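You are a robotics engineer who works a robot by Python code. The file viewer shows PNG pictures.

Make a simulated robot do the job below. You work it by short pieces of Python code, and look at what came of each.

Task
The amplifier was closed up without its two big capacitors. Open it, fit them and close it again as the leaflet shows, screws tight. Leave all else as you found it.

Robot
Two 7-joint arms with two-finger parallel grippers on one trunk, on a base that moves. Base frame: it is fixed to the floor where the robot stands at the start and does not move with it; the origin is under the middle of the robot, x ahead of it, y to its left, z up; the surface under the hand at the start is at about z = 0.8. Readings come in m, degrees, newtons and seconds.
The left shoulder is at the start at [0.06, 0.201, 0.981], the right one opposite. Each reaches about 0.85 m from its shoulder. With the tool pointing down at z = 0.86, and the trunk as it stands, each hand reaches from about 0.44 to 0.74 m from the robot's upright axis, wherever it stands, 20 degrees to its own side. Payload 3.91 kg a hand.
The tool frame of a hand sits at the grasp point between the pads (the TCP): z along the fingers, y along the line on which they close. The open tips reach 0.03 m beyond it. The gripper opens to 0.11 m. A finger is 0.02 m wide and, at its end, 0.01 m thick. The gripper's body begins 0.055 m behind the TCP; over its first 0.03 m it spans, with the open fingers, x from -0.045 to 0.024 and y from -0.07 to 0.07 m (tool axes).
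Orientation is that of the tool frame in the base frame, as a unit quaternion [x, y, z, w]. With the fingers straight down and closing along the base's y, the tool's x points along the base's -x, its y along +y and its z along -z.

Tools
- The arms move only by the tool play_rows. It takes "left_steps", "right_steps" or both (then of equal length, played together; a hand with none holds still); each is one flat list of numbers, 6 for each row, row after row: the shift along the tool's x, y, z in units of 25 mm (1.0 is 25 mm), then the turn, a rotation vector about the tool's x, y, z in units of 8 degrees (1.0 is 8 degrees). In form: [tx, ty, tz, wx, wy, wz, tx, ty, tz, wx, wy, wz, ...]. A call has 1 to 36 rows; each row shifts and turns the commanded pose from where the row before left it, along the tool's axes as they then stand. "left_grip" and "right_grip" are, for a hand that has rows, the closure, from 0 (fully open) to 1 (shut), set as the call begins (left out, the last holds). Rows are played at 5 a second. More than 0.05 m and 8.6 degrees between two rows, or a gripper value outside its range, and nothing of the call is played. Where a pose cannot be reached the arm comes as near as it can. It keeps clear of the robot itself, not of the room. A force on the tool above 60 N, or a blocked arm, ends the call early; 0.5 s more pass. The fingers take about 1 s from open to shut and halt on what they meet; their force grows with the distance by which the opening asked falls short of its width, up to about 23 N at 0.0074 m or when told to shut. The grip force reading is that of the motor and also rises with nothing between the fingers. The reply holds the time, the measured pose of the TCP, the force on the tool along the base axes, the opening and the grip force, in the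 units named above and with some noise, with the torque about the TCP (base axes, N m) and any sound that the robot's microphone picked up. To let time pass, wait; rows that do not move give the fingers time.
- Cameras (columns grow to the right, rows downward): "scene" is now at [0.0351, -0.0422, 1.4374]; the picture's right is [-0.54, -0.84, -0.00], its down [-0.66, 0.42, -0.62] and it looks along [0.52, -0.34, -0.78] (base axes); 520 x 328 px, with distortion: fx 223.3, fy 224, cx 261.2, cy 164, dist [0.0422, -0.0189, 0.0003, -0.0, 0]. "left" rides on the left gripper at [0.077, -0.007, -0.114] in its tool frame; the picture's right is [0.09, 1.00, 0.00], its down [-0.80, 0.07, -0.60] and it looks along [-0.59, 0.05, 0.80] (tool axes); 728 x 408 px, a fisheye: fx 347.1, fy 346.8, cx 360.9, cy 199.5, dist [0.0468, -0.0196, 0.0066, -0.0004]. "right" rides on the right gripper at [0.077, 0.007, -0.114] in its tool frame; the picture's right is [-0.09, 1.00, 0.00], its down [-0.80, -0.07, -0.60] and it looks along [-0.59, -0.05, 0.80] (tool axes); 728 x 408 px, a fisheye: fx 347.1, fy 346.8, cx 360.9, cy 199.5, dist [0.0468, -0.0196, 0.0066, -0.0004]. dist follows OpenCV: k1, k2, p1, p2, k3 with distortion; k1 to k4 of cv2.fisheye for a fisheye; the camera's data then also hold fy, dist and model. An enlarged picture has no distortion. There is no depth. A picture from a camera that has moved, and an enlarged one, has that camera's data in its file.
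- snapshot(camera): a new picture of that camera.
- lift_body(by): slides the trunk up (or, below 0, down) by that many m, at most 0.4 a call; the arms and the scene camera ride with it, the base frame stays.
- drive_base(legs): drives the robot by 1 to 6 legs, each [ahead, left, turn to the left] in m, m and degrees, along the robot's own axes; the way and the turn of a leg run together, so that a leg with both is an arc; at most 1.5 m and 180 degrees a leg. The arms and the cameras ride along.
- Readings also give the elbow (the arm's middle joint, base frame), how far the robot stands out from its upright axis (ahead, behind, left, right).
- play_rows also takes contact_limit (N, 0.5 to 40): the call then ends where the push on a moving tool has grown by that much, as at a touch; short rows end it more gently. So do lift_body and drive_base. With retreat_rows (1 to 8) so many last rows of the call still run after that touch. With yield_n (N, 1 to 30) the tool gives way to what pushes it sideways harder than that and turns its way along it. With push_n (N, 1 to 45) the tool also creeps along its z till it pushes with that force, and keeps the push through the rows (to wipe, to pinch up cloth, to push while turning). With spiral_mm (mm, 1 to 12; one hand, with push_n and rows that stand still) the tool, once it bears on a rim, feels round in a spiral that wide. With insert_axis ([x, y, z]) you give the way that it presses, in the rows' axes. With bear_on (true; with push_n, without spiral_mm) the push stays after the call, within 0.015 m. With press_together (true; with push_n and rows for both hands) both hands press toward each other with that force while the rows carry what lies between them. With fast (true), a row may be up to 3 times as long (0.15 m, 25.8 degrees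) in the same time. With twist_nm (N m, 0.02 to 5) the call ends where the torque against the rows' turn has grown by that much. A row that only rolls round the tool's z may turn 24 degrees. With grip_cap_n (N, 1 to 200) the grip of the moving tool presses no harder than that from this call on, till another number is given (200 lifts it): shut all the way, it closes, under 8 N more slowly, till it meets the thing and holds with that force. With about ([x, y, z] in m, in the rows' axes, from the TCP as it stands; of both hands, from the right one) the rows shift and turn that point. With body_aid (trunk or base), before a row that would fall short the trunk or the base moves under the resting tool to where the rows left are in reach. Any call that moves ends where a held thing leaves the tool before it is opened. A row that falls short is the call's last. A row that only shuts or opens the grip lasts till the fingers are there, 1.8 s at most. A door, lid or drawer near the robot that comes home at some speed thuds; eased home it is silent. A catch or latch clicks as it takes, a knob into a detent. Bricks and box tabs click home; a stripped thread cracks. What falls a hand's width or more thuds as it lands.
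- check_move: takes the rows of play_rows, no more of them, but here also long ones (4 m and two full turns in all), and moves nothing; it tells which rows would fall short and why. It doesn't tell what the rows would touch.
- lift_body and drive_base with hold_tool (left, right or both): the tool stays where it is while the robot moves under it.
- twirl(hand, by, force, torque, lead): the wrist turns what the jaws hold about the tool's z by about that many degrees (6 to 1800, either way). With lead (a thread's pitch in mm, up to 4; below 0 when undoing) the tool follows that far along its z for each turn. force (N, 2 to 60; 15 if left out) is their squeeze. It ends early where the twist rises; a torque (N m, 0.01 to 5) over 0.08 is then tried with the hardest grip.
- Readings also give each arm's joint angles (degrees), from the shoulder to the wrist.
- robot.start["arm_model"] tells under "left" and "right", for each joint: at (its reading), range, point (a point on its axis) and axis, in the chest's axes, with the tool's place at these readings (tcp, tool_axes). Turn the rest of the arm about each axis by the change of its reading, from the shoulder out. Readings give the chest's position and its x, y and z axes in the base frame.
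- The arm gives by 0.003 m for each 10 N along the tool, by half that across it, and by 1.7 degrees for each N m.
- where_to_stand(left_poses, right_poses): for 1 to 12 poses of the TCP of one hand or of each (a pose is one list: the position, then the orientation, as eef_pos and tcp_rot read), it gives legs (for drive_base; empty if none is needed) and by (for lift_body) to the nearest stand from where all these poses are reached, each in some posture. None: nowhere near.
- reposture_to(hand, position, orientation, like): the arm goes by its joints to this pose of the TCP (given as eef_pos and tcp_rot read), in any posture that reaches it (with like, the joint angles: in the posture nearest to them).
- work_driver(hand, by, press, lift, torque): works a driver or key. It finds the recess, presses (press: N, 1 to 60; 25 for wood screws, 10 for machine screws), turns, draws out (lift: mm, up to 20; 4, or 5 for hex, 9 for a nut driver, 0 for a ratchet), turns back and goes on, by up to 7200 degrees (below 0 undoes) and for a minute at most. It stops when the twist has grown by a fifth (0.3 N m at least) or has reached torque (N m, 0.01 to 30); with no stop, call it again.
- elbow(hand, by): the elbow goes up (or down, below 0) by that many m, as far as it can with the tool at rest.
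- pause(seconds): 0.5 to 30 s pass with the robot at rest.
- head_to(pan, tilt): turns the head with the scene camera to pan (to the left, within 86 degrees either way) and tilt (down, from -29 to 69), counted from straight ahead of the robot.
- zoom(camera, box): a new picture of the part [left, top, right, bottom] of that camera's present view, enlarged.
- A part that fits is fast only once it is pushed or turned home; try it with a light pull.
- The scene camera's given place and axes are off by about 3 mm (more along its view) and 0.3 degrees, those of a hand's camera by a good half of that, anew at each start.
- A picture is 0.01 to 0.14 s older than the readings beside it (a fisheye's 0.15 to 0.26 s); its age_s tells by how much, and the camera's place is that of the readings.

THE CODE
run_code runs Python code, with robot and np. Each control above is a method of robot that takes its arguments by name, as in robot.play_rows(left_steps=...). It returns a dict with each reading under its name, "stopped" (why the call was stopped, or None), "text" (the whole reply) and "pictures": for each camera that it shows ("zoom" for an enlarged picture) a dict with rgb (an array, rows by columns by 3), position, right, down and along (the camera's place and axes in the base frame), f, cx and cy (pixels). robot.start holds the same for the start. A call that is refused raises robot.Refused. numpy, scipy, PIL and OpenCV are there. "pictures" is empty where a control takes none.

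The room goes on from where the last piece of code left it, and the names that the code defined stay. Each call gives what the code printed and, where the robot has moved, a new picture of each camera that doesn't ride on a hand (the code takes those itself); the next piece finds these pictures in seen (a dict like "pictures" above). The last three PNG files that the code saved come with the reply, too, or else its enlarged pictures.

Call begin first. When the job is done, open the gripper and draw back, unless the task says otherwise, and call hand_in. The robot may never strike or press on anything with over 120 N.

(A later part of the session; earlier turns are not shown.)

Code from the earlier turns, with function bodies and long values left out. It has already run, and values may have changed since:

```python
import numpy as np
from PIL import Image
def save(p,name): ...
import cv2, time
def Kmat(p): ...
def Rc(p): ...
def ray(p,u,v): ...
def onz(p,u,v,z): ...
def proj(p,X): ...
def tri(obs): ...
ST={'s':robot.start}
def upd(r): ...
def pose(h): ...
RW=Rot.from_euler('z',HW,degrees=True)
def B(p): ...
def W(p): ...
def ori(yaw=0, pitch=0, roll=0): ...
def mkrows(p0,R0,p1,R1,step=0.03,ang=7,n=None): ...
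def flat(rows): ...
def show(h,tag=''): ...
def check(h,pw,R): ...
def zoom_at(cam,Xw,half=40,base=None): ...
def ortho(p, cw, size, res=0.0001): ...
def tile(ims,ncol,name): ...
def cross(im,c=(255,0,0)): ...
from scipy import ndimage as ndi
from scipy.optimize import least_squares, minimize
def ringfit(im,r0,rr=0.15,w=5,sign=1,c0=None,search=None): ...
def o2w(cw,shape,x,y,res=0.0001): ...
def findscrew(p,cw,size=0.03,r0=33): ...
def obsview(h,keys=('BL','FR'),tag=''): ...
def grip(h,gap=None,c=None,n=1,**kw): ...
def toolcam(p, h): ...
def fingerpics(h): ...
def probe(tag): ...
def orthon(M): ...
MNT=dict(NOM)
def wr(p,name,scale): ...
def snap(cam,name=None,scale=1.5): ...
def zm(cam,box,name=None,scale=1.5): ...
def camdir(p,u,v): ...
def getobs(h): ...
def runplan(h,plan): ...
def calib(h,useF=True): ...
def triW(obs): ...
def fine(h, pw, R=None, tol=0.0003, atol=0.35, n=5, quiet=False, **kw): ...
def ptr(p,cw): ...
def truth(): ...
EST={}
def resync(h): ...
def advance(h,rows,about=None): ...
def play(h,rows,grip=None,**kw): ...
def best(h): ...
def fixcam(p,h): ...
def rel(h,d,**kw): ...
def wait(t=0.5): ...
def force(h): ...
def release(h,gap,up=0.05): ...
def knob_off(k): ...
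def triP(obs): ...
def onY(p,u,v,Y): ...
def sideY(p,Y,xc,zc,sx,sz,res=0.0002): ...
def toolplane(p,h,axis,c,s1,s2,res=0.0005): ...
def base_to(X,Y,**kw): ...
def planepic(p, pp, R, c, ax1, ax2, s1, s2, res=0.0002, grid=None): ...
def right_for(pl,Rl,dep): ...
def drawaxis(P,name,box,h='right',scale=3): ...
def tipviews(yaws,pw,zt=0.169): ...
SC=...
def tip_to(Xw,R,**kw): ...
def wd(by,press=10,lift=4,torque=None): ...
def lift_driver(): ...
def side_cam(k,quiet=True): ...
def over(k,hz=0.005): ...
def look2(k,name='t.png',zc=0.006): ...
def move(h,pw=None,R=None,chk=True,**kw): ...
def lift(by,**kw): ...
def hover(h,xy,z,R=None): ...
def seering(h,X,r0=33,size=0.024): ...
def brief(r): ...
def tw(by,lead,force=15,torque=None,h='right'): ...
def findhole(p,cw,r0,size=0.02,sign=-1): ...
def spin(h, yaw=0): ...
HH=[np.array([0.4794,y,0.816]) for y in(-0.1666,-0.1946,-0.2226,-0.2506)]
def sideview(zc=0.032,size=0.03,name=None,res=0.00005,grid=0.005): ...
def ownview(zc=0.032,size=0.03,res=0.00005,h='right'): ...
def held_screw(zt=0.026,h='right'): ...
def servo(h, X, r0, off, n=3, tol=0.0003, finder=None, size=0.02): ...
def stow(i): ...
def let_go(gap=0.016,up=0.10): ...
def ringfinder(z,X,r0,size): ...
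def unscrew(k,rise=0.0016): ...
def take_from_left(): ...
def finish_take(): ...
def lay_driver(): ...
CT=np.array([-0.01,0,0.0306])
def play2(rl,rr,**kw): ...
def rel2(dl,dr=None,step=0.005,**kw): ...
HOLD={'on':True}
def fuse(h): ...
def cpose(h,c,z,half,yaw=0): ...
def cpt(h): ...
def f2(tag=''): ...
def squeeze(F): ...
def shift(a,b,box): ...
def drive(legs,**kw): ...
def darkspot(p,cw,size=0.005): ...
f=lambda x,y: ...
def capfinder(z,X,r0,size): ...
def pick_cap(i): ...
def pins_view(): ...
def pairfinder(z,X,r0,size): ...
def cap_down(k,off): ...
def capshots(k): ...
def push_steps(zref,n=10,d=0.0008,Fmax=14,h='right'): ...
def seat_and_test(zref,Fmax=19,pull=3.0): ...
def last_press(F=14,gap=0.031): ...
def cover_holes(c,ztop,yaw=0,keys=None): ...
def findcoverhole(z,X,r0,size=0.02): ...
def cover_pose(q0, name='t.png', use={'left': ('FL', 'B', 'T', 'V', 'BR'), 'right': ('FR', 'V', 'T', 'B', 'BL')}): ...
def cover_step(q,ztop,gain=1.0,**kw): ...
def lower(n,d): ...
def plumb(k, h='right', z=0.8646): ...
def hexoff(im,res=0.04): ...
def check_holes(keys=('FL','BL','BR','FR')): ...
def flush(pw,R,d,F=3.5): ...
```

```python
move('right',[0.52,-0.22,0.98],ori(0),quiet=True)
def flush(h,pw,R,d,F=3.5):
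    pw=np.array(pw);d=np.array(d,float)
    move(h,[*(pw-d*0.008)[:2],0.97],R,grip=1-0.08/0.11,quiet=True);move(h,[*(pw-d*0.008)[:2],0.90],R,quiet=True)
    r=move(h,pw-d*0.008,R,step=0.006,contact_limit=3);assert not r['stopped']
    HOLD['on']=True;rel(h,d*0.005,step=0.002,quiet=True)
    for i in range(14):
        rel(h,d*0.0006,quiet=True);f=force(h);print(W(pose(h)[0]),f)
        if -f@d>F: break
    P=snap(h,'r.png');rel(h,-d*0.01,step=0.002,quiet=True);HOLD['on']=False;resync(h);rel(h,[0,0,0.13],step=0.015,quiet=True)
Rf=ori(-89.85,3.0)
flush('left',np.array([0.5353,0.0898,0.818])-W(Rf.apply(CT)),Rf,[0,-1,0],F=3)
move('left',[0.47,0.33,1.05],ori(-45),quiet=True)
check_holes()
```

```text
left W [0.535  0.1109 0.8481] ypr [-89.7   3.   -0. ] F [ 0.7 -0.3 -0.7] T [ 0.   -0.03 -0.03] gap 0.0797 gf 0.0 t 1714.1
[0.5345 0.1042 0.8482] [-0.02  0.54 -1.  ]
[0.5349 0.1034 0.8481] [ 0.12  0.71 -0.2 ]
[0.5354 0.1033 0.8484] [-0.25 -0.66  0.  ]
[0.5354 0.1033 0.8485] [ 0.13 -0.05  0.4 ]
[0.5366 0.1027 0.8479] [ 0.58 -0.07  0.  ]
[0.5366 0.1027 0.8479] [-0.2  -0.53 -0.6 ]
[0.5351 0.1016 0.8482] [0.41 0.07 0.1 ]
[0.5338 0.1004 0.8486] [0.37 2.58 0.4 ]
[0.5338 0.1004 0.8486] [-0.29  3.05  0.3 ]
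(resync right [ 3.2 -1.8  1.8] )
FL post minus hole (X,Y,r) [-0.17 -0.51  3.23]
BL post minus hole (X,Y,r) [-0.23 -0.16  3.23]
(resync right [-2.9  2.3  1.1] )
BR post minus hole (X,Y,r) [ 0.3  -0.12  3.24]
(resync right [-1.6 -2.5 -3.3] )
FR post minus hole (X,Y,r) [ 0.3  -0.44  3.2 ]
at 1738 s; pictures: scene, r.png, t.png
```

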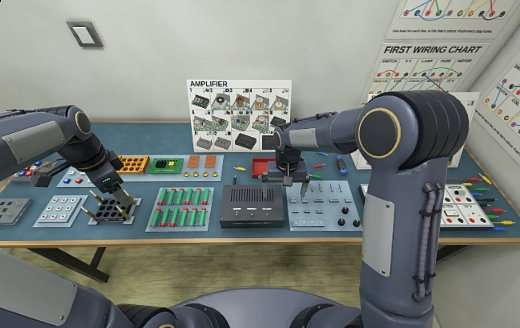

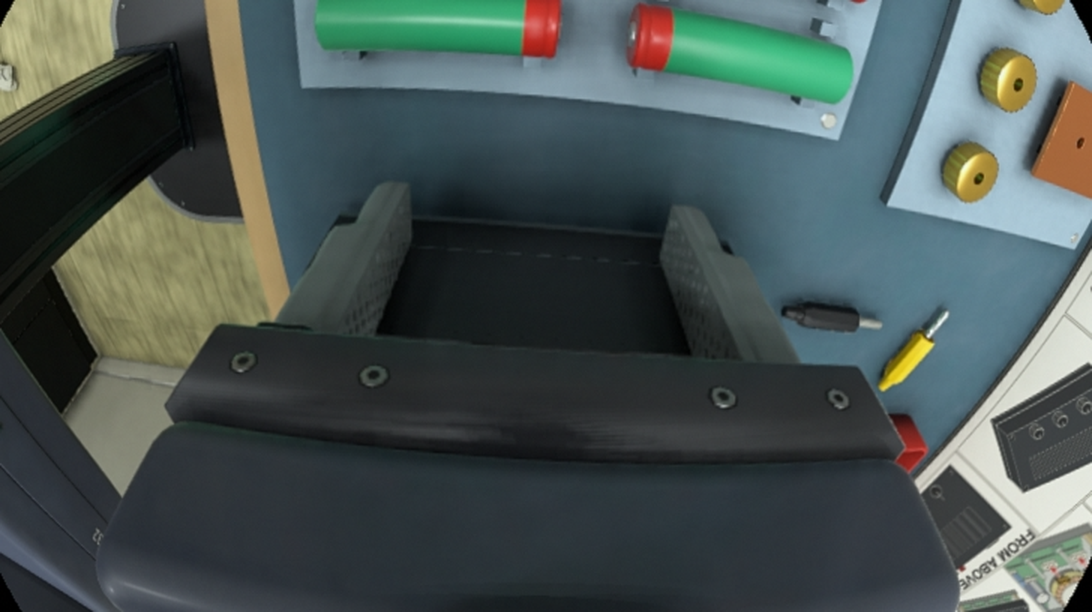

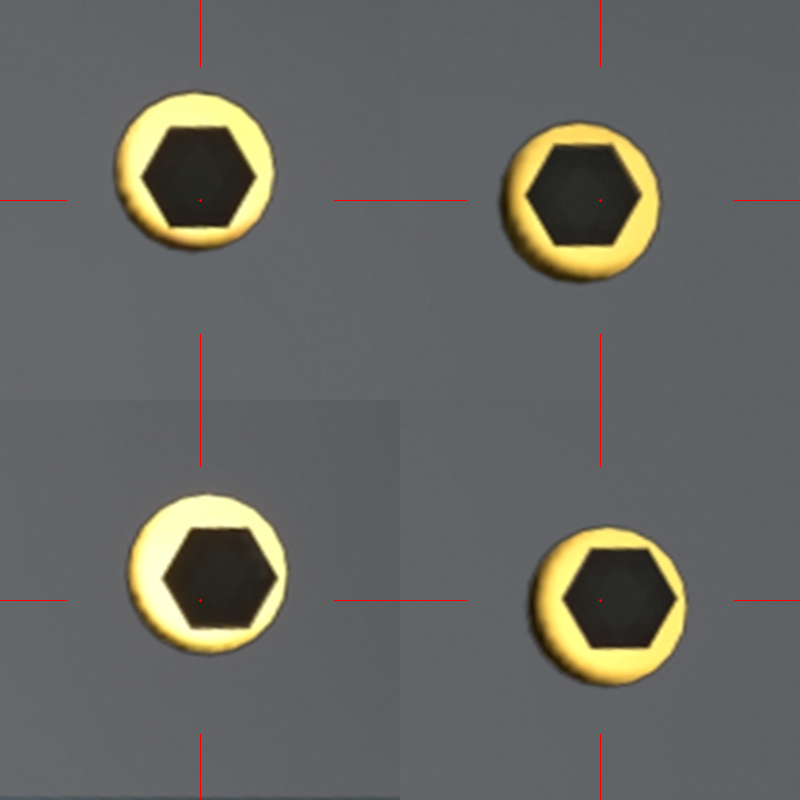

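```python
POFF={'FL':(-0.17,-0.51),'BL':(-0.23,-0.16),'BR':(0.3,-0.12),'FR':(0.3,-0.44)}
def ringfinder(z,X,r0,size):
    Xf,r,s,im=findscrew(z,X,size,r0);return Xf,r,s+0.25,im
def fetch_screw(i):
    X=HH[i]+[0,0,0.0041]
    move('right',[*X[:2],0.95],ori(0),grip=1-0.016/0.11,quiet=True);hover('right',X,X[2]+0.0306+0.008)
    servo('right',X,32.5,[0,0],finder=ringfinder)
    p=W(EST['right'][0]);r=move('right',[p[0],p[1],HH[i][2]+0.0306-0.003],step=0.001,contact_limit=2.5,quiet=True);assert r['stopped'];show('right')
    rel('right',[0,0,0.0006],quiet=True);grip('right',c=1);wait();show('right')
    r=rel('right',[0,0,0.012],step=0.002,contact_limit=4,quiet=True);assert not r['stopped'];rel('right',[0,0,0.09],quiet=True);wait()
    assert ST['s']['right_finger_gap']>0.007
def screw_side():
    move('left',[0.55,0.10,0.99],ori(-90,55),grip=0,quiet=True)
    move('right',[0.55,-0.08,1.03],ori(0),quiet=True);a=sideview();b,zo=ownview(0.0265);tile([a,b],2,'t.png')
fetch_screw(1);screw_side();off,_=held_screw(0.0265)
```

```text
servo [ 0.479  -0.1951  0.8201] 32.0 1.12 err [-0.47 -0.43] cmd err [-0.29 -0.75]
servo [ 0.4793 -0.1952  0.8201] 32.1 1.15 err [0.02 0.05] cmd err [ 0.19 -0.12]
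STOPPED: stopped in row 16 (right hand): the force on the tool changed by as much as was asked; the commanded pose now lies on the row's line, as far along as the tool got
 right W [ 0.48   -0.1936  0.8458] ypr [ 0.  -0.2 -0.4] F [ 0.4 -1.1  3. ] T [ 0.02 -0.05  0.01] gap 0.0154 gf 0.0 t 1748.4
 right W [ 0.48   -0.1942  0.8472] ypr [ 0.  -0.3 -0.4] F [-0.2  0.  -0.4] T [-0.02  0.02  0.02] gap 0.0075 gf 23.3 t 1750.1
(resync right [-4.5 -1.3  1.1] )
held ring [ 0.66  0.09 26.5 ] 32.0 0.64
at 1759 s; pictures: scene, t.png
```

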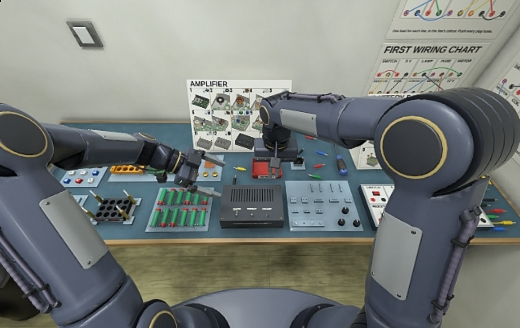

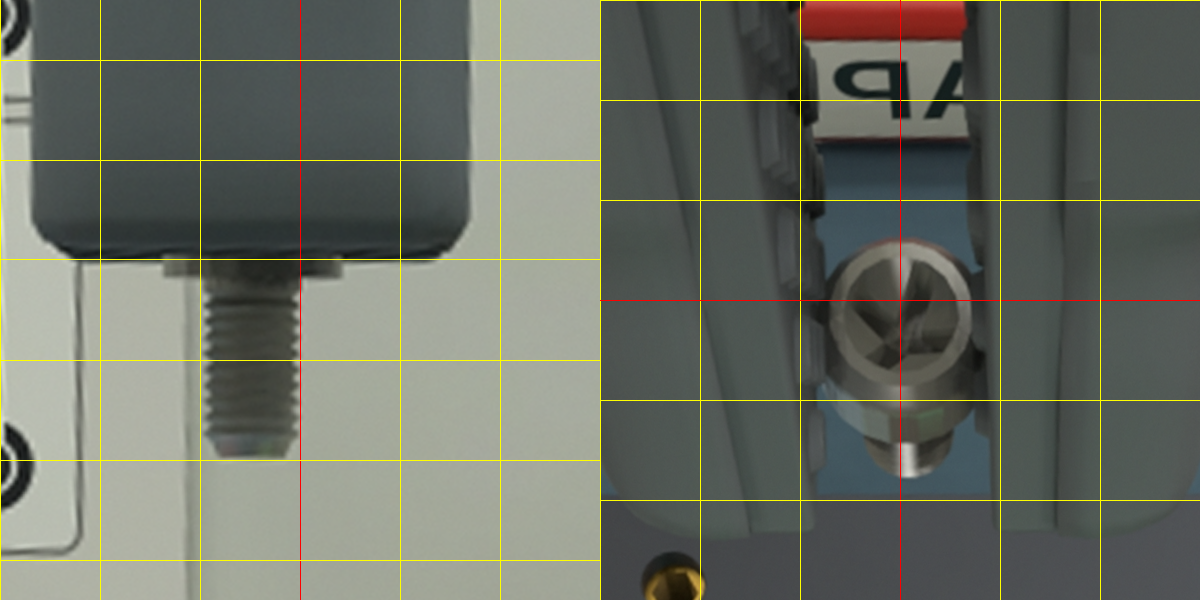

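```python
move('left',[0.55,0.14,0.98],ori(-90,40),quiet=True)
ZC=0.8646
def set_screw(k,off):
    X=np.array([*SC[k][:2],ZC]);po=np.array([*POFF[k],0])/1000
    def fd(z,X,r0,size):
        Xf,r,s,im=findcoverhole(z,X,r0,size);return Xf+po,r,s+0.15,im
    move('right',[*X[:2],0.96],ori(0),quiet=True);hover('right',X,ZC+off[2]+0.012)
    Xf,z,im=servo('right',X,32,off,finder=fd,n=4,tol=0.00025);wr(z,'b.png',1)
    p=W(EST['right'][0]);r=move('right',[p[0],p[1],ZC+off[2]-0.008],step=0.001,contact_limit=2.0,quiet=True);f=force('right');zz=W(pose('right')[0])[2]
    d=ZC+off[2]-zz;print('tip below cover top mm',round(d*1000,1),f);screwshots(k);return d
def screwshots(k,name='a.png'):
    X=np.array([*SC[k][:2],ZC]);P=snap('right');z=zoom_at('right',X+[0,0,0.004],30,P);P=snap('left');z2=zoom_at('left',X,30,P)
    tile([z['rgb'],planepic(z2,B(X),RW,[0,0,0.006],[1,0,0],[0,0,-1],0.036,0.036,0.00005,grid=0.005)],2,name)
d=set_screw('BR',np.array([0.0002,0.0001,0.0404]))
```

```text
servo [ 0.5973 -0.1107  0.8646] 31.6 0.47 err [-0.22 -0.44] cmd err [ 0.45 -0.13]
Traceback (most recent call last):
  File "code96", line 15, in <module>
    d=set_screw('BR',np.array([0.0002,0.0001,0.0404]))
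  File "code96", line 9, in set_screw
    Xf,z,im=servo('right',X,32,off,finder=fd,n=4,tol=0.00025);wr(z,'b.png',1)
            ~~~~~^^^^^^^^^^^^^^^^^^^^^^^^^^^^^^^^^^^^^^^^^^^^
  File "code53", line 15, in servo
    assert s>0.6 and np.linalg.norm(e)<0.004
           ^^^^^^^^^^^^^^^^^^^^^^^^^^^^^^^^^
AssertionError
at 1765 s; pictures: scene, 2355_zoom.png
```

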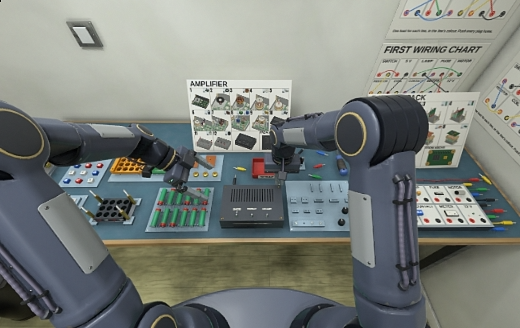

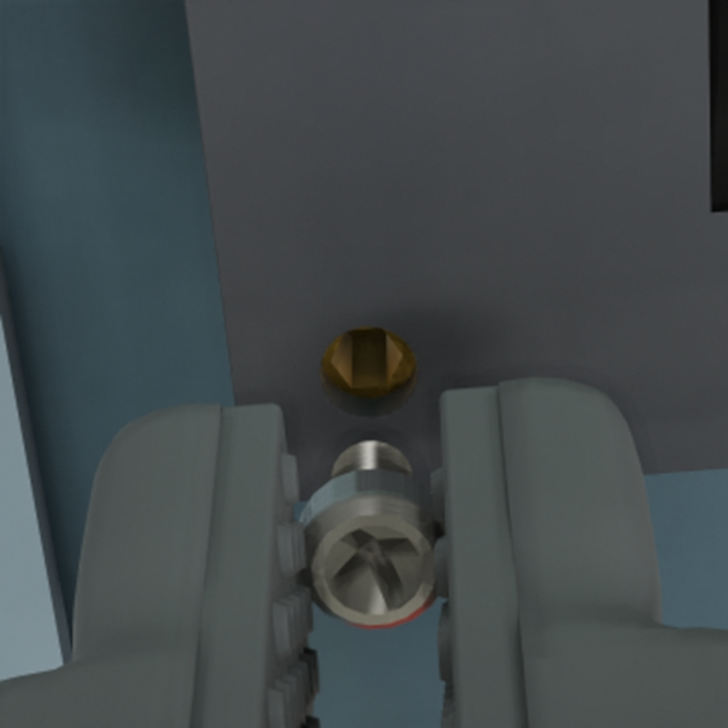

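```python
def findbrass(z,X,r0=32.3,size=0.016):
    im=ortho(z,X,size);g=cv2.GaussianBlur(im.astype(np.float32),(0,0),1.0);Yl=np.clip((g[...,0]-g[...,2])/(g[...,0]+g[...,2]+10)/0.35,0,1)
    c=W(z['position'])-X;a0=np.arctan2(-c[0],-c[1]);th=a0+np.radians(np.linspace(-72,72,49));cs,sn=np.cos(th),np.sin(th)
    def S(x,y):
        f=lambda q:ndi.map_coordinates(Yl,[y+q*sn,x+q*cs],order=1,mode='nearest');return np.mean(f(r0-2)-f(r0+2))
    m=im.shape[0]/2;bs=max((S(x,y),x,y) for x in np.arange(m-40,m+40,2) for y in np.arange(m-40,m+40,2))
    x0=np.array(bs[1:]);o=minimize(lambda q:-S(*q),x0,method='Nelder-Mead',options=dict(initial_simplex=x0+np.r_[np.zeros((1,2)),np.eye(2)*1.5],xatol=0.05))
    x,y=o.x;im=im.copy();cv2.circle(im,(int(x*16),int(y*16)),int(r0*16),(255,0,0),1,cv2.LINE_AA,4)
    return o2w(X,im.shape,x,y),r0,-o.fun,im
def set_screw(k,off,there=False):
    X=np.array([*SC[k][:2],ZC]);po=np.array([*POFF[k],0])/1000
    def fd(z,X,r0,size):
        Xf,r,s,im=findbrass(z,X);return Xf+po,r,s+0.2,im
    if not there: move('right',[*X[:2],0.96],ori(0),quiet=True);hover('right',X,ZC+off[2]+0.012)
    Xf,z,im=servo('right',X,32,off,finder=fd,n=4,tol=0.00025);Image.fromarray(im).resize((480,480)).save('b.png')
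    p=W(EST['right'][0]);r=move('right',[p[0],p[1],ZC+off[2]-0.008],step=0.001,contact_limit=2.0,quiet=True);f=force('right');zz=W(pose('right')[0])[2]
    d=ZC+off[2]-zz;print('tip below cover top mm',round(d*1000,1),f);screwshots(k);return d
d=set_screw('BR',np.array([0.0002,0.0001,0.0404]),there=True)
```

```text
servo [ 0.5974 -0.1107  0.8646] 32.3 1.17 err [-0.14 -0.4 ] cmd err [ 0.55 -0.13]
servo [ 0.5966 -0.1115  0.8646] 32.3 1.17 err [-1.06 -0.99] cmd err [-0.87 -0.76]
servo [ 0.5963 -0.1116  0.8646] 32.3 1.17 err [-1.12 -0.99] cmd err [-0.77 -0.64]
servo [ 0.5968 -0.1115  0.8646] 32.3 1.17 err [-0.17  0.51] cmd err [0.08 0.07]
STOPPED: stopped in row 19 (right hand): the force on the tool changed by as much as was asked; the commanded pose now lies on the row's line, as far along as the tool got
tip below cover top mm 5.9 [ 0.09  0.04 -0.6 ]
at 1773 s; pictures: scene, b.png, a.png
```

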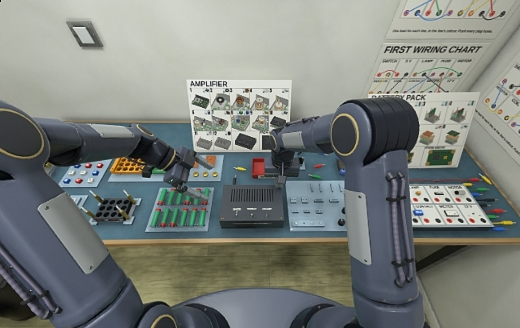

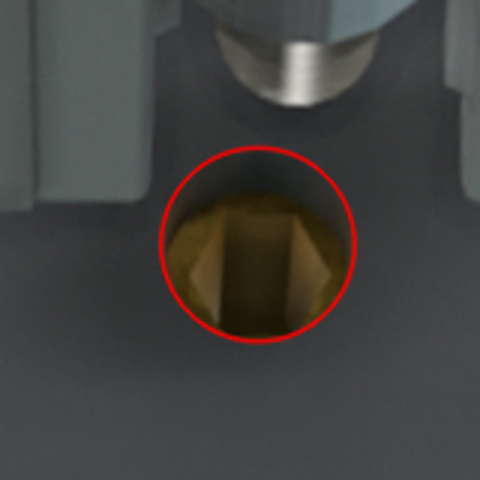

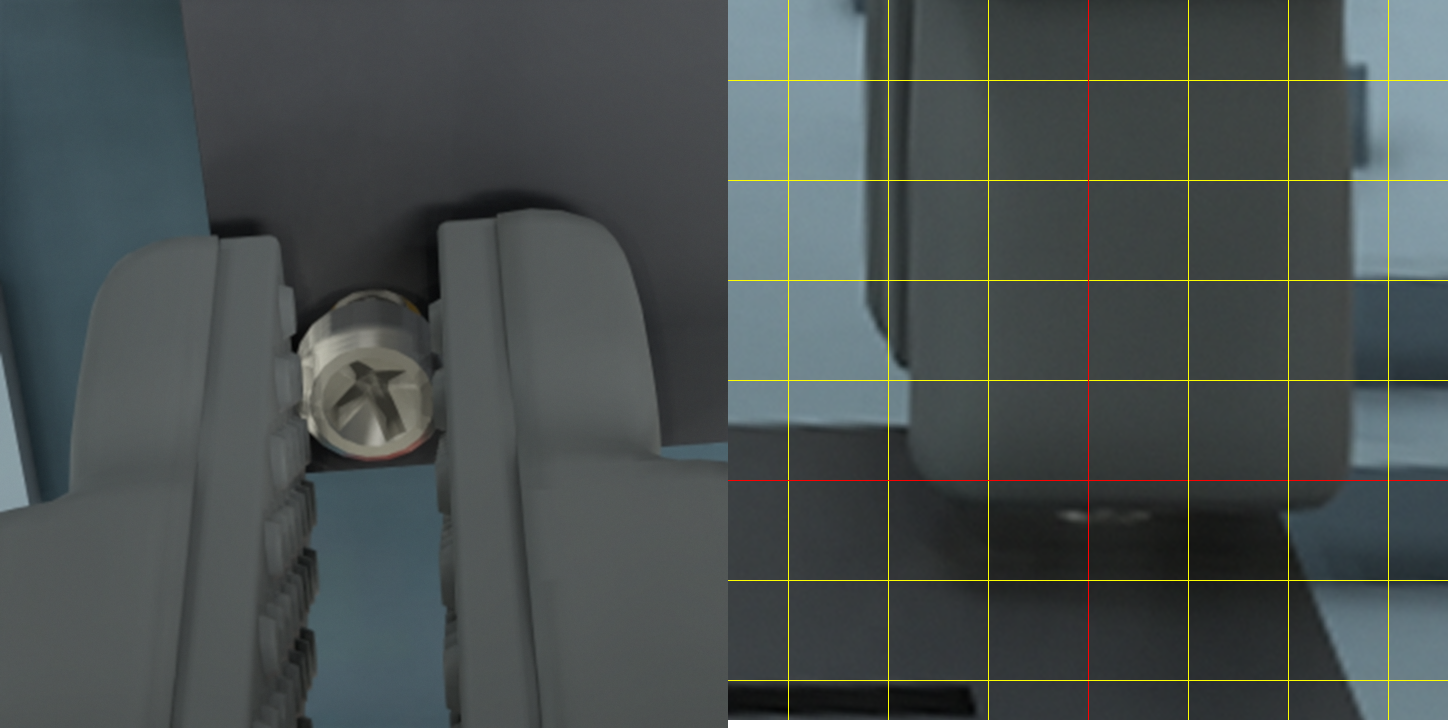

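```python
HOLD['on']=True;rel('right',[0,0,-0.0006],quiet=True);print(force('right'));HOLD['on']=False
r=tw(720,0.8);wait();screwshots('BR');print(ST['s']['right_joint angles'])
```

```text
[-0.08  0.18 -1.7 ]
time: 1818.3
fingers rolled: 720.0
strokes: 6
 right W [ 0.5968 -0.1106  0.8957] ypr [-1.4 -0.6 -0. ] F [0.6 0.2 0.9] T [ 0.04  0.02 -0.01] gap 0.0147 gf 0.0 t 1818.3
[-25.8, 52.2, -14.0, 87.5, -10.9, 47.9, 25.5]
at 1819 s; pictures: scene, a.png
```

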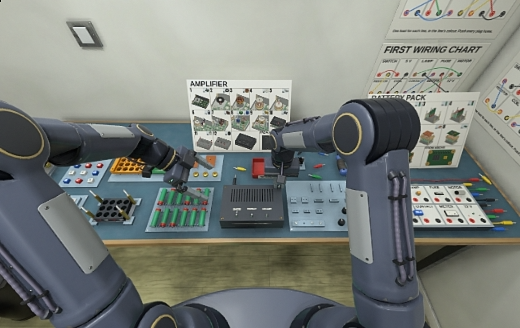

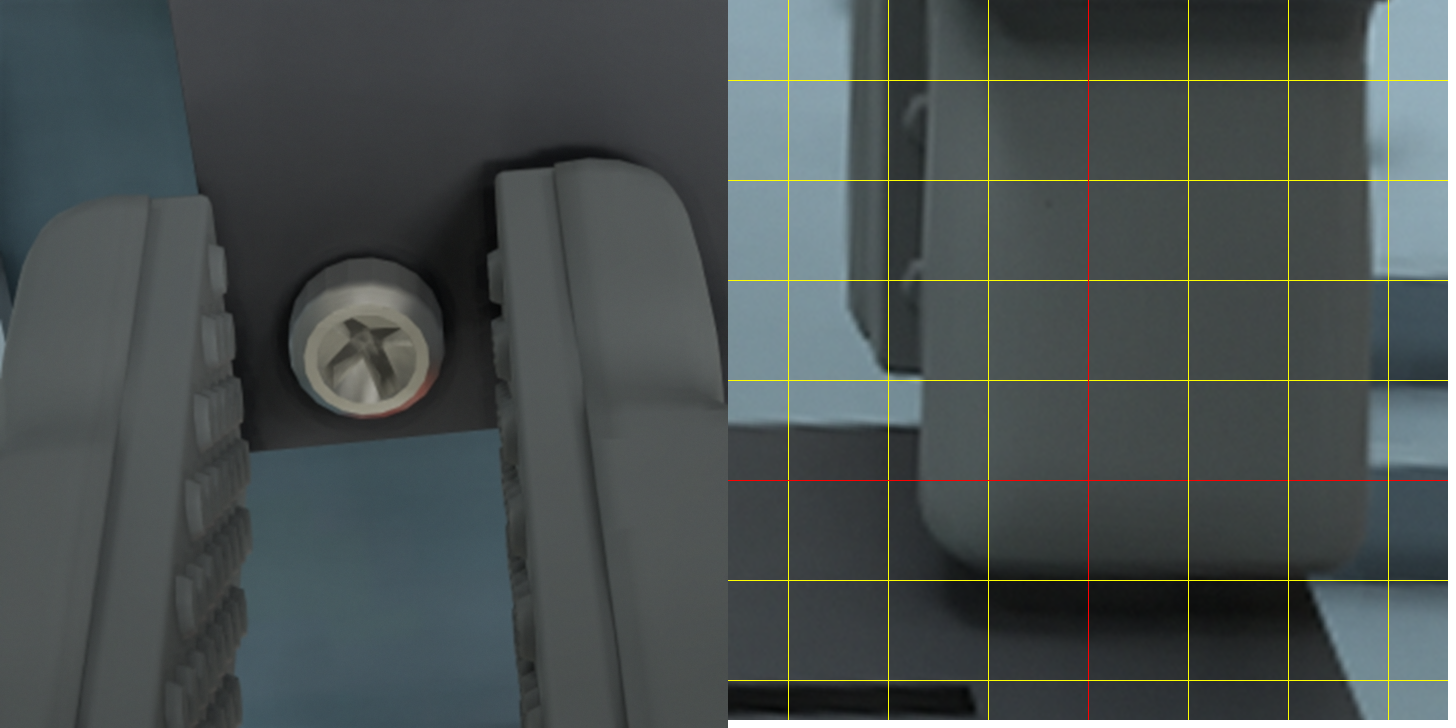

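```python
def side_screw(k,cam='left'):
    X=np.array([*SC[k][:2],ZC]);wait();P=snap(cam);z2=zoom_at(cam,X,25,P)
    return planepic(z2,B(X),RW,[0,0,0.003],[1,0,0],[0,0,-1],0.02,0.016,0.00004,grid=0.005)
rel('right',[0,0,0.02],step=0.005,quiet=True)
move('left',[0.585,0.03,0.93],ori(-90,42),quiet=True)
Image.fromarray(side_screw('BR')).save('t.png')
```

```text
at 1822 s; pictures: scene, t.png
```

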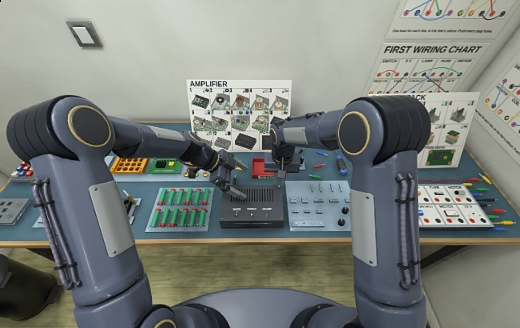

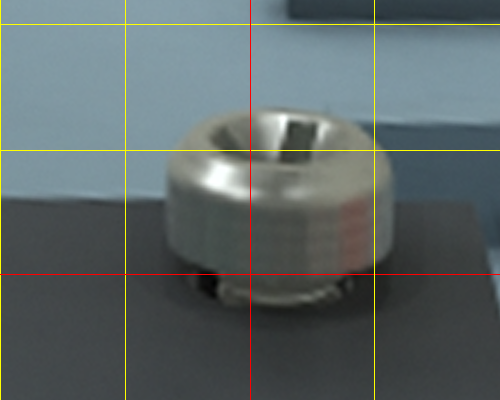

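```python
move('left',[0.55,0.14,0.99],ori(-90,40),quiet=True);rel('right',[0,0,0.05],quiet=True);move('right',None,ori(0),quiet=True)
def measure_held():
    screw_side();off,_=held_screw(0.0271);move('left',[0.50,0.30,1.0],ori(-90,40),quiet=True);return np.array([off[0]-0.0001,off[1],0.0404])
fetch_screw(2);off=measure_held()
```

```text
(resync right [-1.1 -3.   2. ] )
(resync right [ 0.2  2.5 -3.2] )
servo [ 0.48   -0.2225  0.8201] 32.0 1.17 err [1.21 0.43] cmd err [0.81 0.23]
servo [ 0.4806 -0.222   0.8201] 32.1 1.17 err [0.53 0.14] cmd err [0.59 0.39]
servo [ 0.4808 -0.2219  0.8201] 32.1 1.16 err [0.56 0.14] cmd err [0.44 0.27]
STOPPED: stopped in row 16 (right hand): the force on the tool changed by as much as was asked; the commanded pose now lies on the row's line, as far along as the tool got
 right W [ 0.4801 -0.2216  0.8465] ypr [ 0.1  0.  -0.1] F [-0.5 -0.3 -0.7] T [ 0.01 -0.03  0.  ] gap 0.0156 gf 0.1 t 1835.4
 right W [ 0.4817 -0.2215  0.8485] ypr [ 0.1 -0.1 -0.2] F [-0.1 -0.4  0.3] T [-0.01 -0.03 -0.02] gap 0.0079 gf 23.0 t 1837.0
held ring [ 1.21  0.1  27.1 ] 32.0 0.5
at 1845 s; pictures: scene, t.png
```

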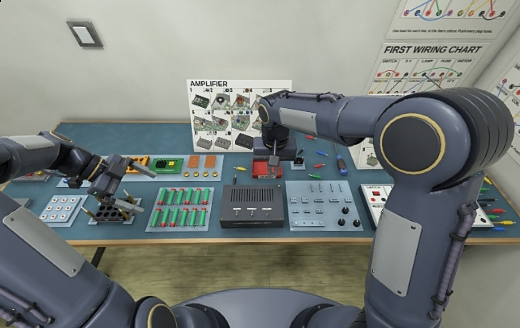

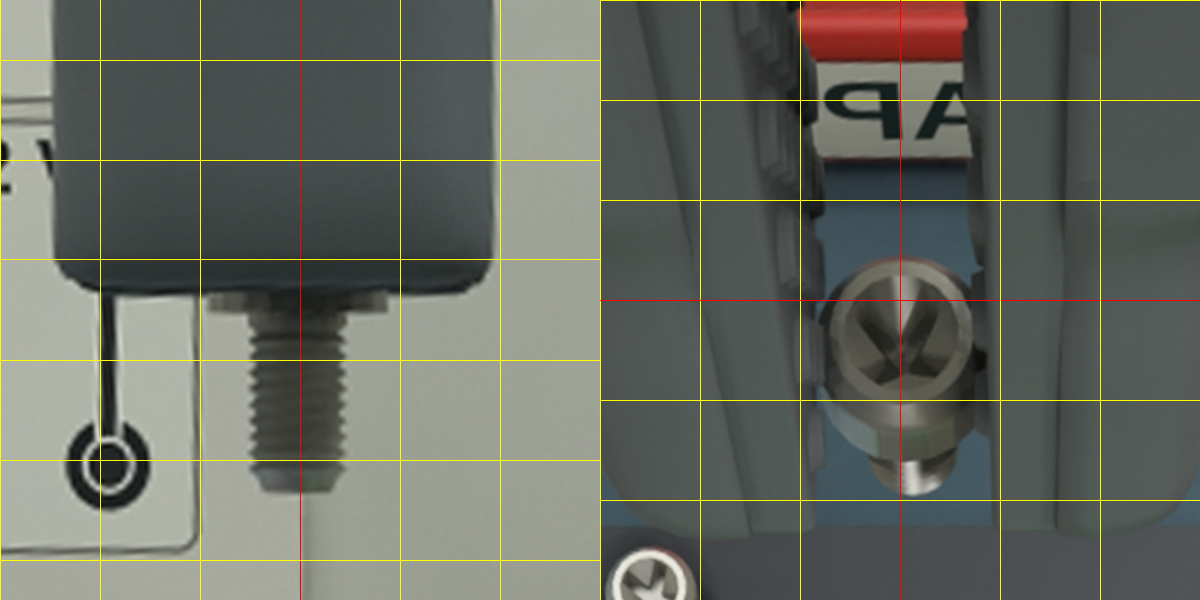

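```python
def start_screw(k,off):
    ecc=np.hypot(off[0],off[1])
    HOLD['on']=True;rel('right',[0,0,-0.0006],quiet=True);print(force('right'))
    if ecc>0.0005:
        j=ST['s']['right_joint angles'][6];t=min(120,160-j);n=int(np.ceil(t/6))
        play('right',[[0,0,0.0008*t/360/n/0.025,0,0,t/n/8]]*n,about=[float(off[0]),float(off[1]),0.0],twist_nm=0.15);print('started',t,force('right'))
        HOLD['on']=False;grip('right',0.015);wait()
        p,R,_=EST['right'];move('right',W(p+R.apply([off[0],off[1],0])),quiet=True);spin('right',0);by=720-t
    else: by=720
    HOLD['on']=False
    r=tw(by,0.8);rel('right',[0,0,0.02],step=0.005,quiet=True);rel('right',[0,0,0.03],quiet=True);spin('right',0)
def own_side(k,name='t.png'):
    X=np.array([*SC[k][:2],ZC]);move('right',X+[0.0,-0.10,0.075],ori(90,42),quiet=True);im=side_screw(k,'right');Image.fromarray(im).save(name)
    move('right',X+[0.0,-0.10,0.11],ori(0),quiet=True);return im
d=set_screw('FL',off);assert d>0.005
start_screw('FL',off);own_side('FL');
```

```text
servo [0.4731 0.0804 0.8646] 32.3 1.09 err [1.38 0.2 ] cmd err [0.66 0.02]
servo [0.4734 0.0804 0.8646] 32.3 1.1 err [ 0.89 -0.69] cmd err [ 0.32 -0.07]
servo [0.4735 0.0803 0.8646] 32.3 1.1 err [ 0.9  -0.72] cmd err [ 0.23 -0.08]
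STOPPED: stopped in row 19 (right hand): the force on the tool changed by as much as was asked; the commanded pose now lies on the row's line, as far along as the tool got
tip below cover top mm 5.9 [ 0.43 -1.67 -0.5 ]
[ 0.49 -2.3   0.5 ]
started 109.0 [ 0.73 -3.29 -0.4 ]
time: 1904.9
fingers rolled: 611.0
strokes: 5
 right W [0.4734 0.0805 0.8986] ypr [-71.9   0.5  -0.3] F [-0.9  1.2  0.1] T [0.03 0.01 0.02] gap 0.0147 gf 0.1 t 1904.9
at 1916 s; pictures: scene, b.png, a.png, t.png
```

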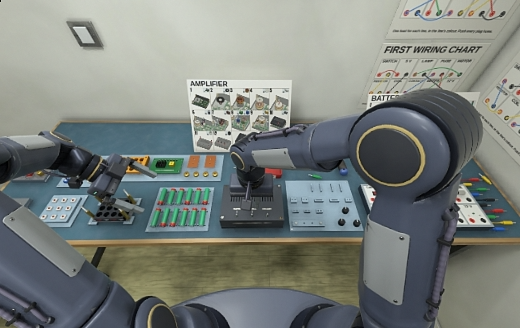

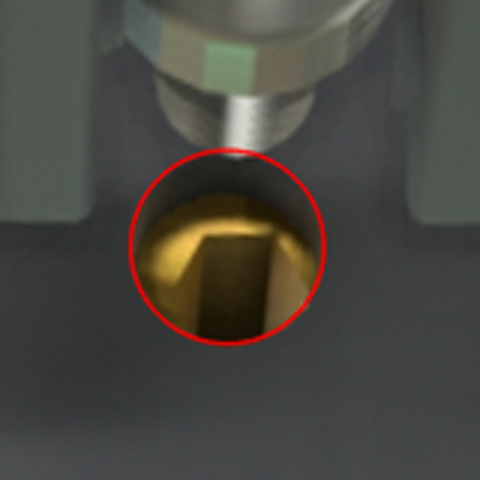

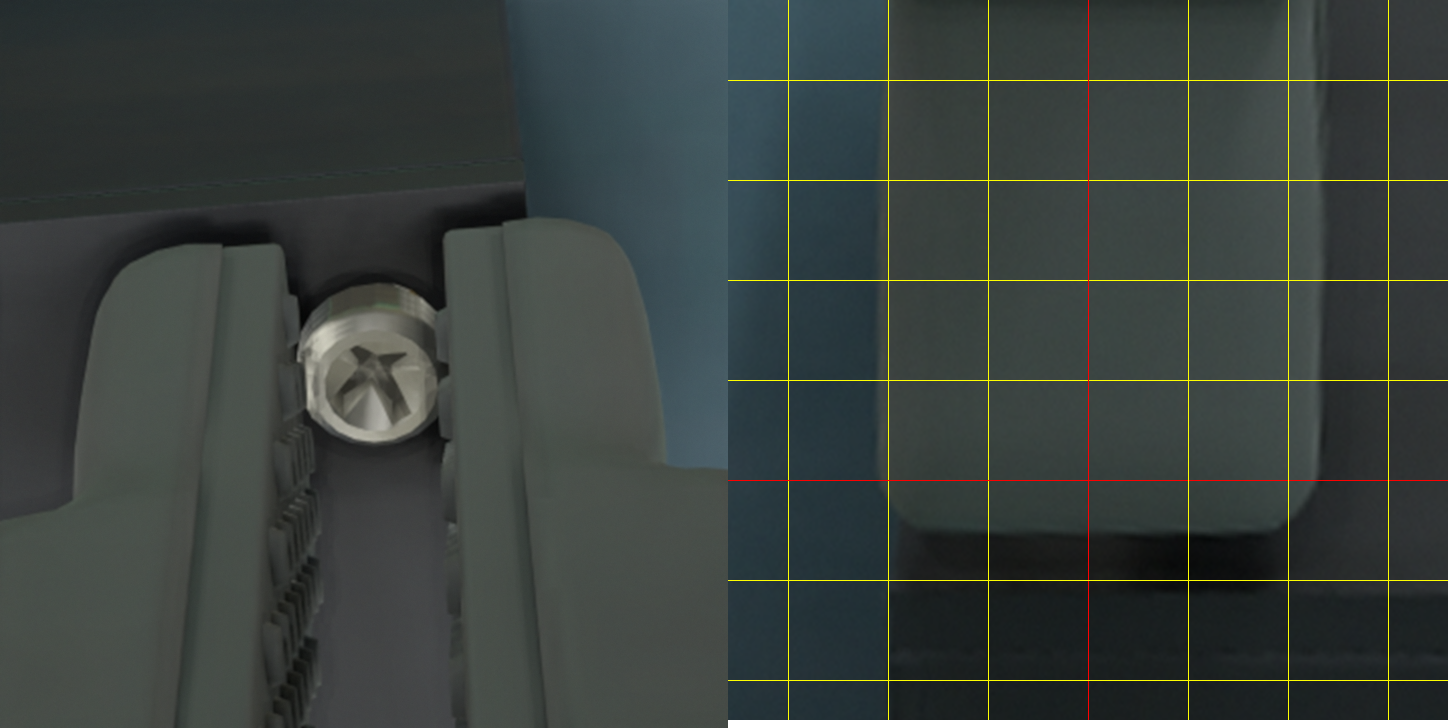

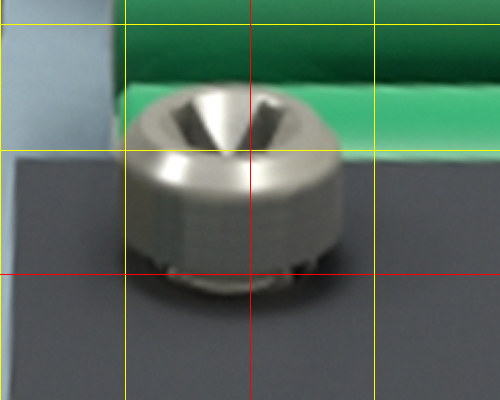

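```python
fetch_screw(3);off=measure_held();import shutil;shutil.copy('t.png','s.png')
assert np.hypot(*off[:2])<0.002
d=set_screw('BL',off);assert d>0.005
start_screw('BL',off);own_side('BL');shutil.copy('s.png','s2.png')
```

```text
servo [ 0.4788 -0.2505  0.8201] 32.2 1.17 err [ 0.66 -0.23] cmd err [-0.19 -0.07]
STOPPED: stopped in row 16 (right hand): the force on the tool changed by as much as was asked; the commanded pose now lies on the row's line, as far along as the tool got
 right W [ 0.4791 -0.2506  0.8466] ypr [-0.2 -0.2  0.1] F [-0.4  0.7  2. ] T [ 0.01 -0.05 -0.01] gap 0.0158 gf 0.2 t 1926.5
 right W [ 0.4794 -0.2498  0.847 ] ypr [-0.3  0.1  0. ] F [-0.5  1.3  1.2] T [-0.02 -0.02 -0.01] gap 0.0074 gf 23.1 t 1928.3
(resync left [ 0.3 -3.2  1.5] )
held ring [-0.11  0.06 27.1 ] 32.0 0.64
(resync left [-1.1  3.1  2. ] )
(resync right [-3.1 -2.  -0.8] )
(resync right [ 3.  -0.1  1.4] )
servo [0.5981 0.0802 0.8646] 32.3 1.13 err [ 0.09 -0.78] cmd err [ 1.5  -0.82]
servo [0.5955 0.0802 0.8646] 32.3 1.15 err [-2.05  0.32] cmd err [-2.38  0.14]
servo [0.5955 0.0814 0.8646] 32.3 1.13 err [-0.96  0.33] cmd err [-1.01  0.85]
servo [0.5958 0.0816 0.8646] 32.3 1.13 err [ 0.31 -0.66] cmd err [0.04 0.09]
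STOPPED: stopped in row 19 (right hand): the force on the tool changed by as much as was asked; the commanded pose now lies on the row's line, as far along as the tool got
tip below cover top mm 5.7 [-0.04 -3.31  0.  ]
[-0.2  -2.95  1.8 ]
time: 1998.8
fingers rolled: 720.0
strokes: 6
 right W [0.5958 0.0822 0.898 ] ypr [-0.9  0.  -0.6] F [-0.8  0.4 -0.4] T [-0.02 -0.01  0.  ] gap 0.0149 gf 0.0 t 1998.8
at 2009 s; pictures: scene, a.png, t.png, s2.png
```

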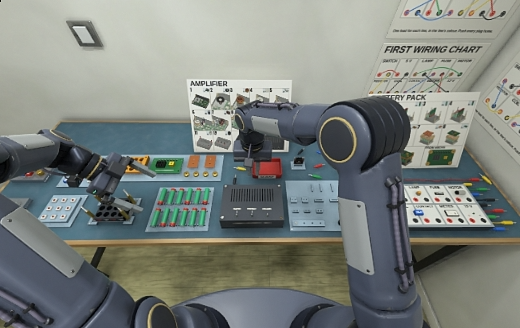

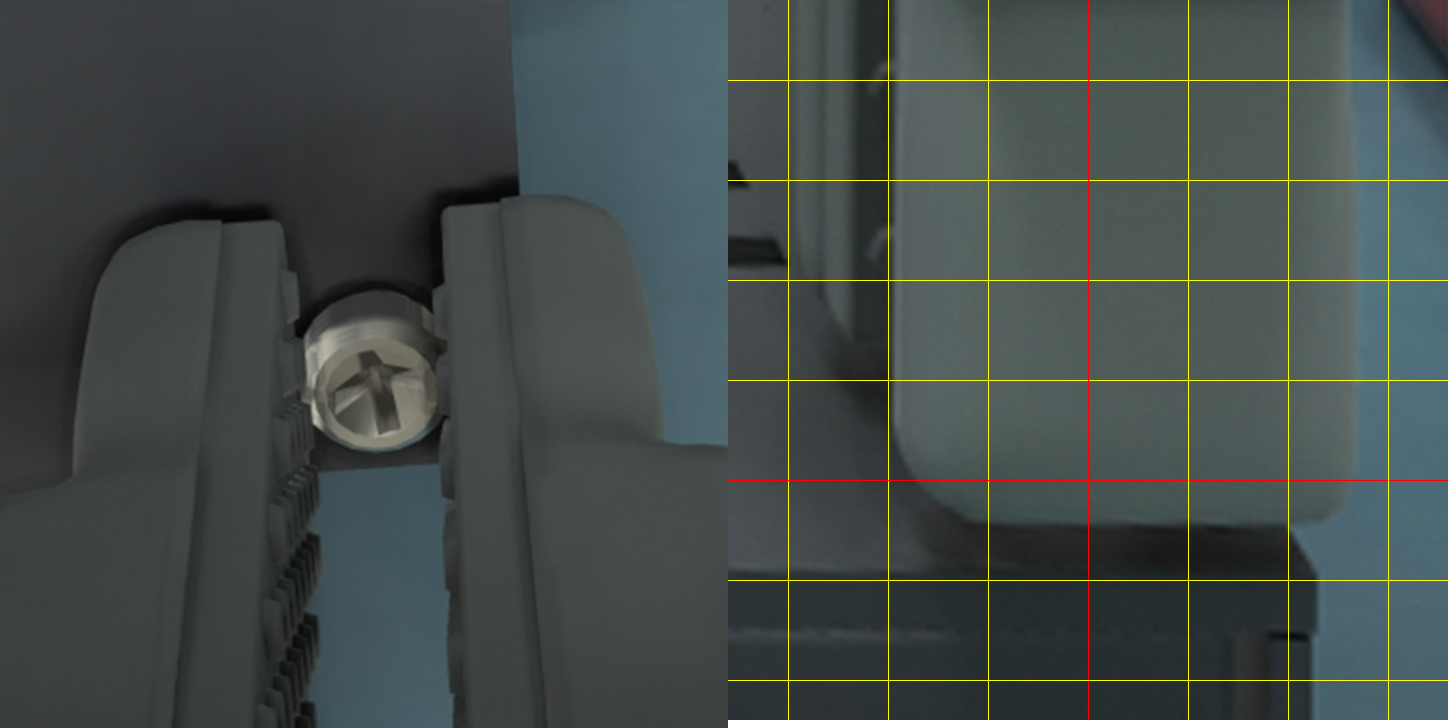

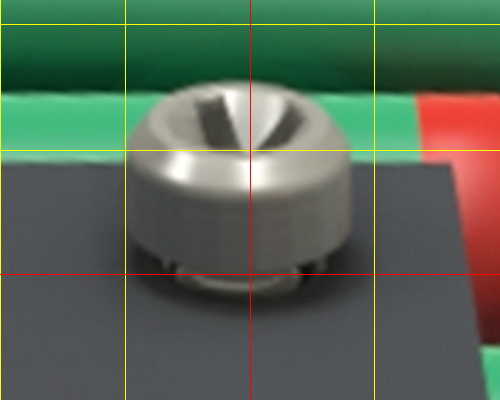

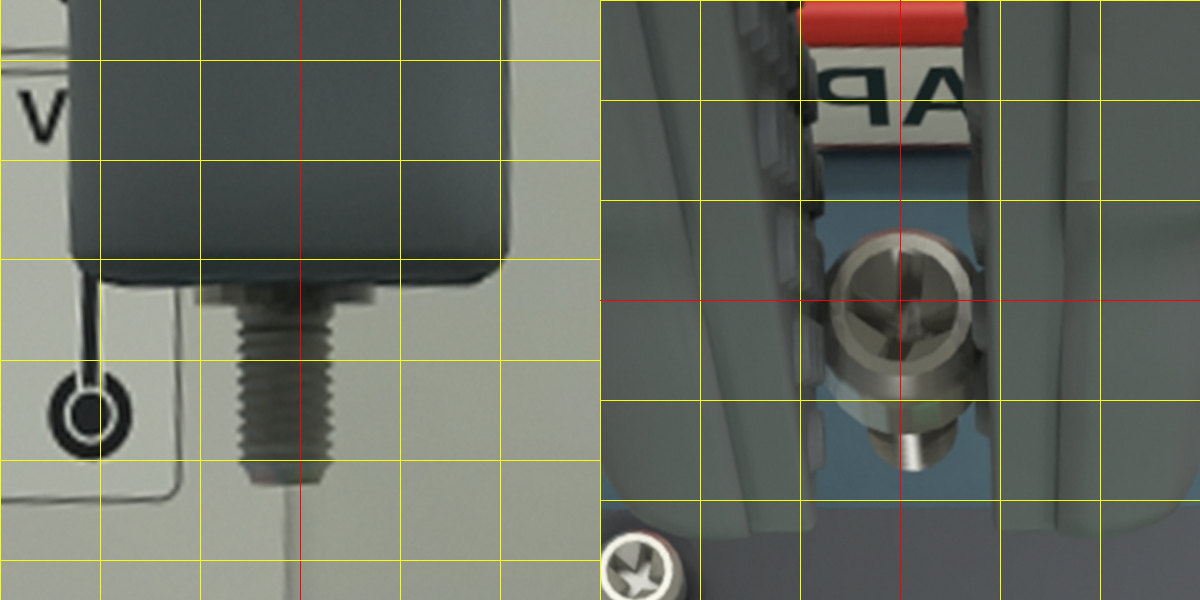

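```python
k='FR';X=np.array([*SC[k][:2],ZC]);R=ori(0,-8);t=W(R.apply(MNT['right'][0]))
move('right',X+[0,0,0.2]-t,R,grip=0,quiet=True);wait();P=snap('right');zz=zoom_at('right',X,30,P);o=hexoff(ortho(zz,X,0.016,0.00004));print(o);POFF[k]=(float(o[0]),float(o[1]))
fetch_screw(0);off=measure_held();shutil.copy('t.png','s.png')
assert np.hypot(*off[:2])<0.002
d=set_screw('FR',off);assert d>0.005
start_screw('FR',off);own_side('FR');shutil.copy('s.png','s2.png')
```

```text
(resync right [-3.3 -0.1  0. ] )
[ 0.34 -0.48  3.2 ]
servo [ 0.4781 -0.1669  0.8201] 32.2 1.09 err [-1.21  0.6 ] cmd err [-1.25  0.04]
servo [ 0.4781 -0.1669  0.8201] 32.2 1.1 err [-0.16 -0.09] cmd err [-0.03 -0.02]
STOPPED: stopped in row 15 (right hand): the force on the tool changed by as much as was asked; the commanded pose now lies on the row's line, as far along as the tool got
 right W [ 0.4775 -0.1671  0.8458] ypr [ 0. -0.  0.] F [ 0.2 -0.5  2.5] T [ 0.04 -0.01  0.02] gap 0.0167 gf 0.2 t 2020.2
 right W [ 0.4789 -0.1666  0.8469] ypr [ 0.  -0.2 -0.2] F [ 0.3 -0.3 -0.2] T [-0.04  0.01  0.01] gap 0.0075 gf 22.9 t 2022.3
held ring [-1.05  0.05 27.1 ] 32.3 0.71
servo [ 0.4748 -0.1114  0.8646] 32.3 1.15 err [-1.   -1.05] cmd err [-1.   -0.28]
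servo [ 0.4753 -0.111   0.8646] 32.3 1.12 err [ 0.02 -0.16] cmd err [0.34 0.23]
servo [ 0.4755 -0.1108  0.8646] 32.3 1.13 err [ 0.11 -0.02] cmd err [0.32 0.29]
servo [ 0.4756 -0.1107  0.8646] 32.3 1.13 err [ 0.12 -0.02] cmd err [0.23 0.2 ]
STOPPED: stopped in row 20 (right hand): the force on the tool changed by as much as was asked; the commanded pose now lies on the row's line, as far along as the tool got
tip below cover top mm 6.7 [ 0.35  0.93 -1.1 ]
[ 0.19  0.31 -1.1 ]
started 120 [-0.17 -3.26 -0.1 ]
time: 2092.0
fingers rolled: 600.0
strokes: 5
 right W [ 0.4759 -0.1113  0.8977] ypr [-60.8   0.4   0.1] F [-0.2  0.7 -0.7] T [-0.02 -0.03  0.02] gap 0.0156 gf 0.0 t 2092.0
at 2104 s; pictures: scene, a.png, t.png, s2.png
```

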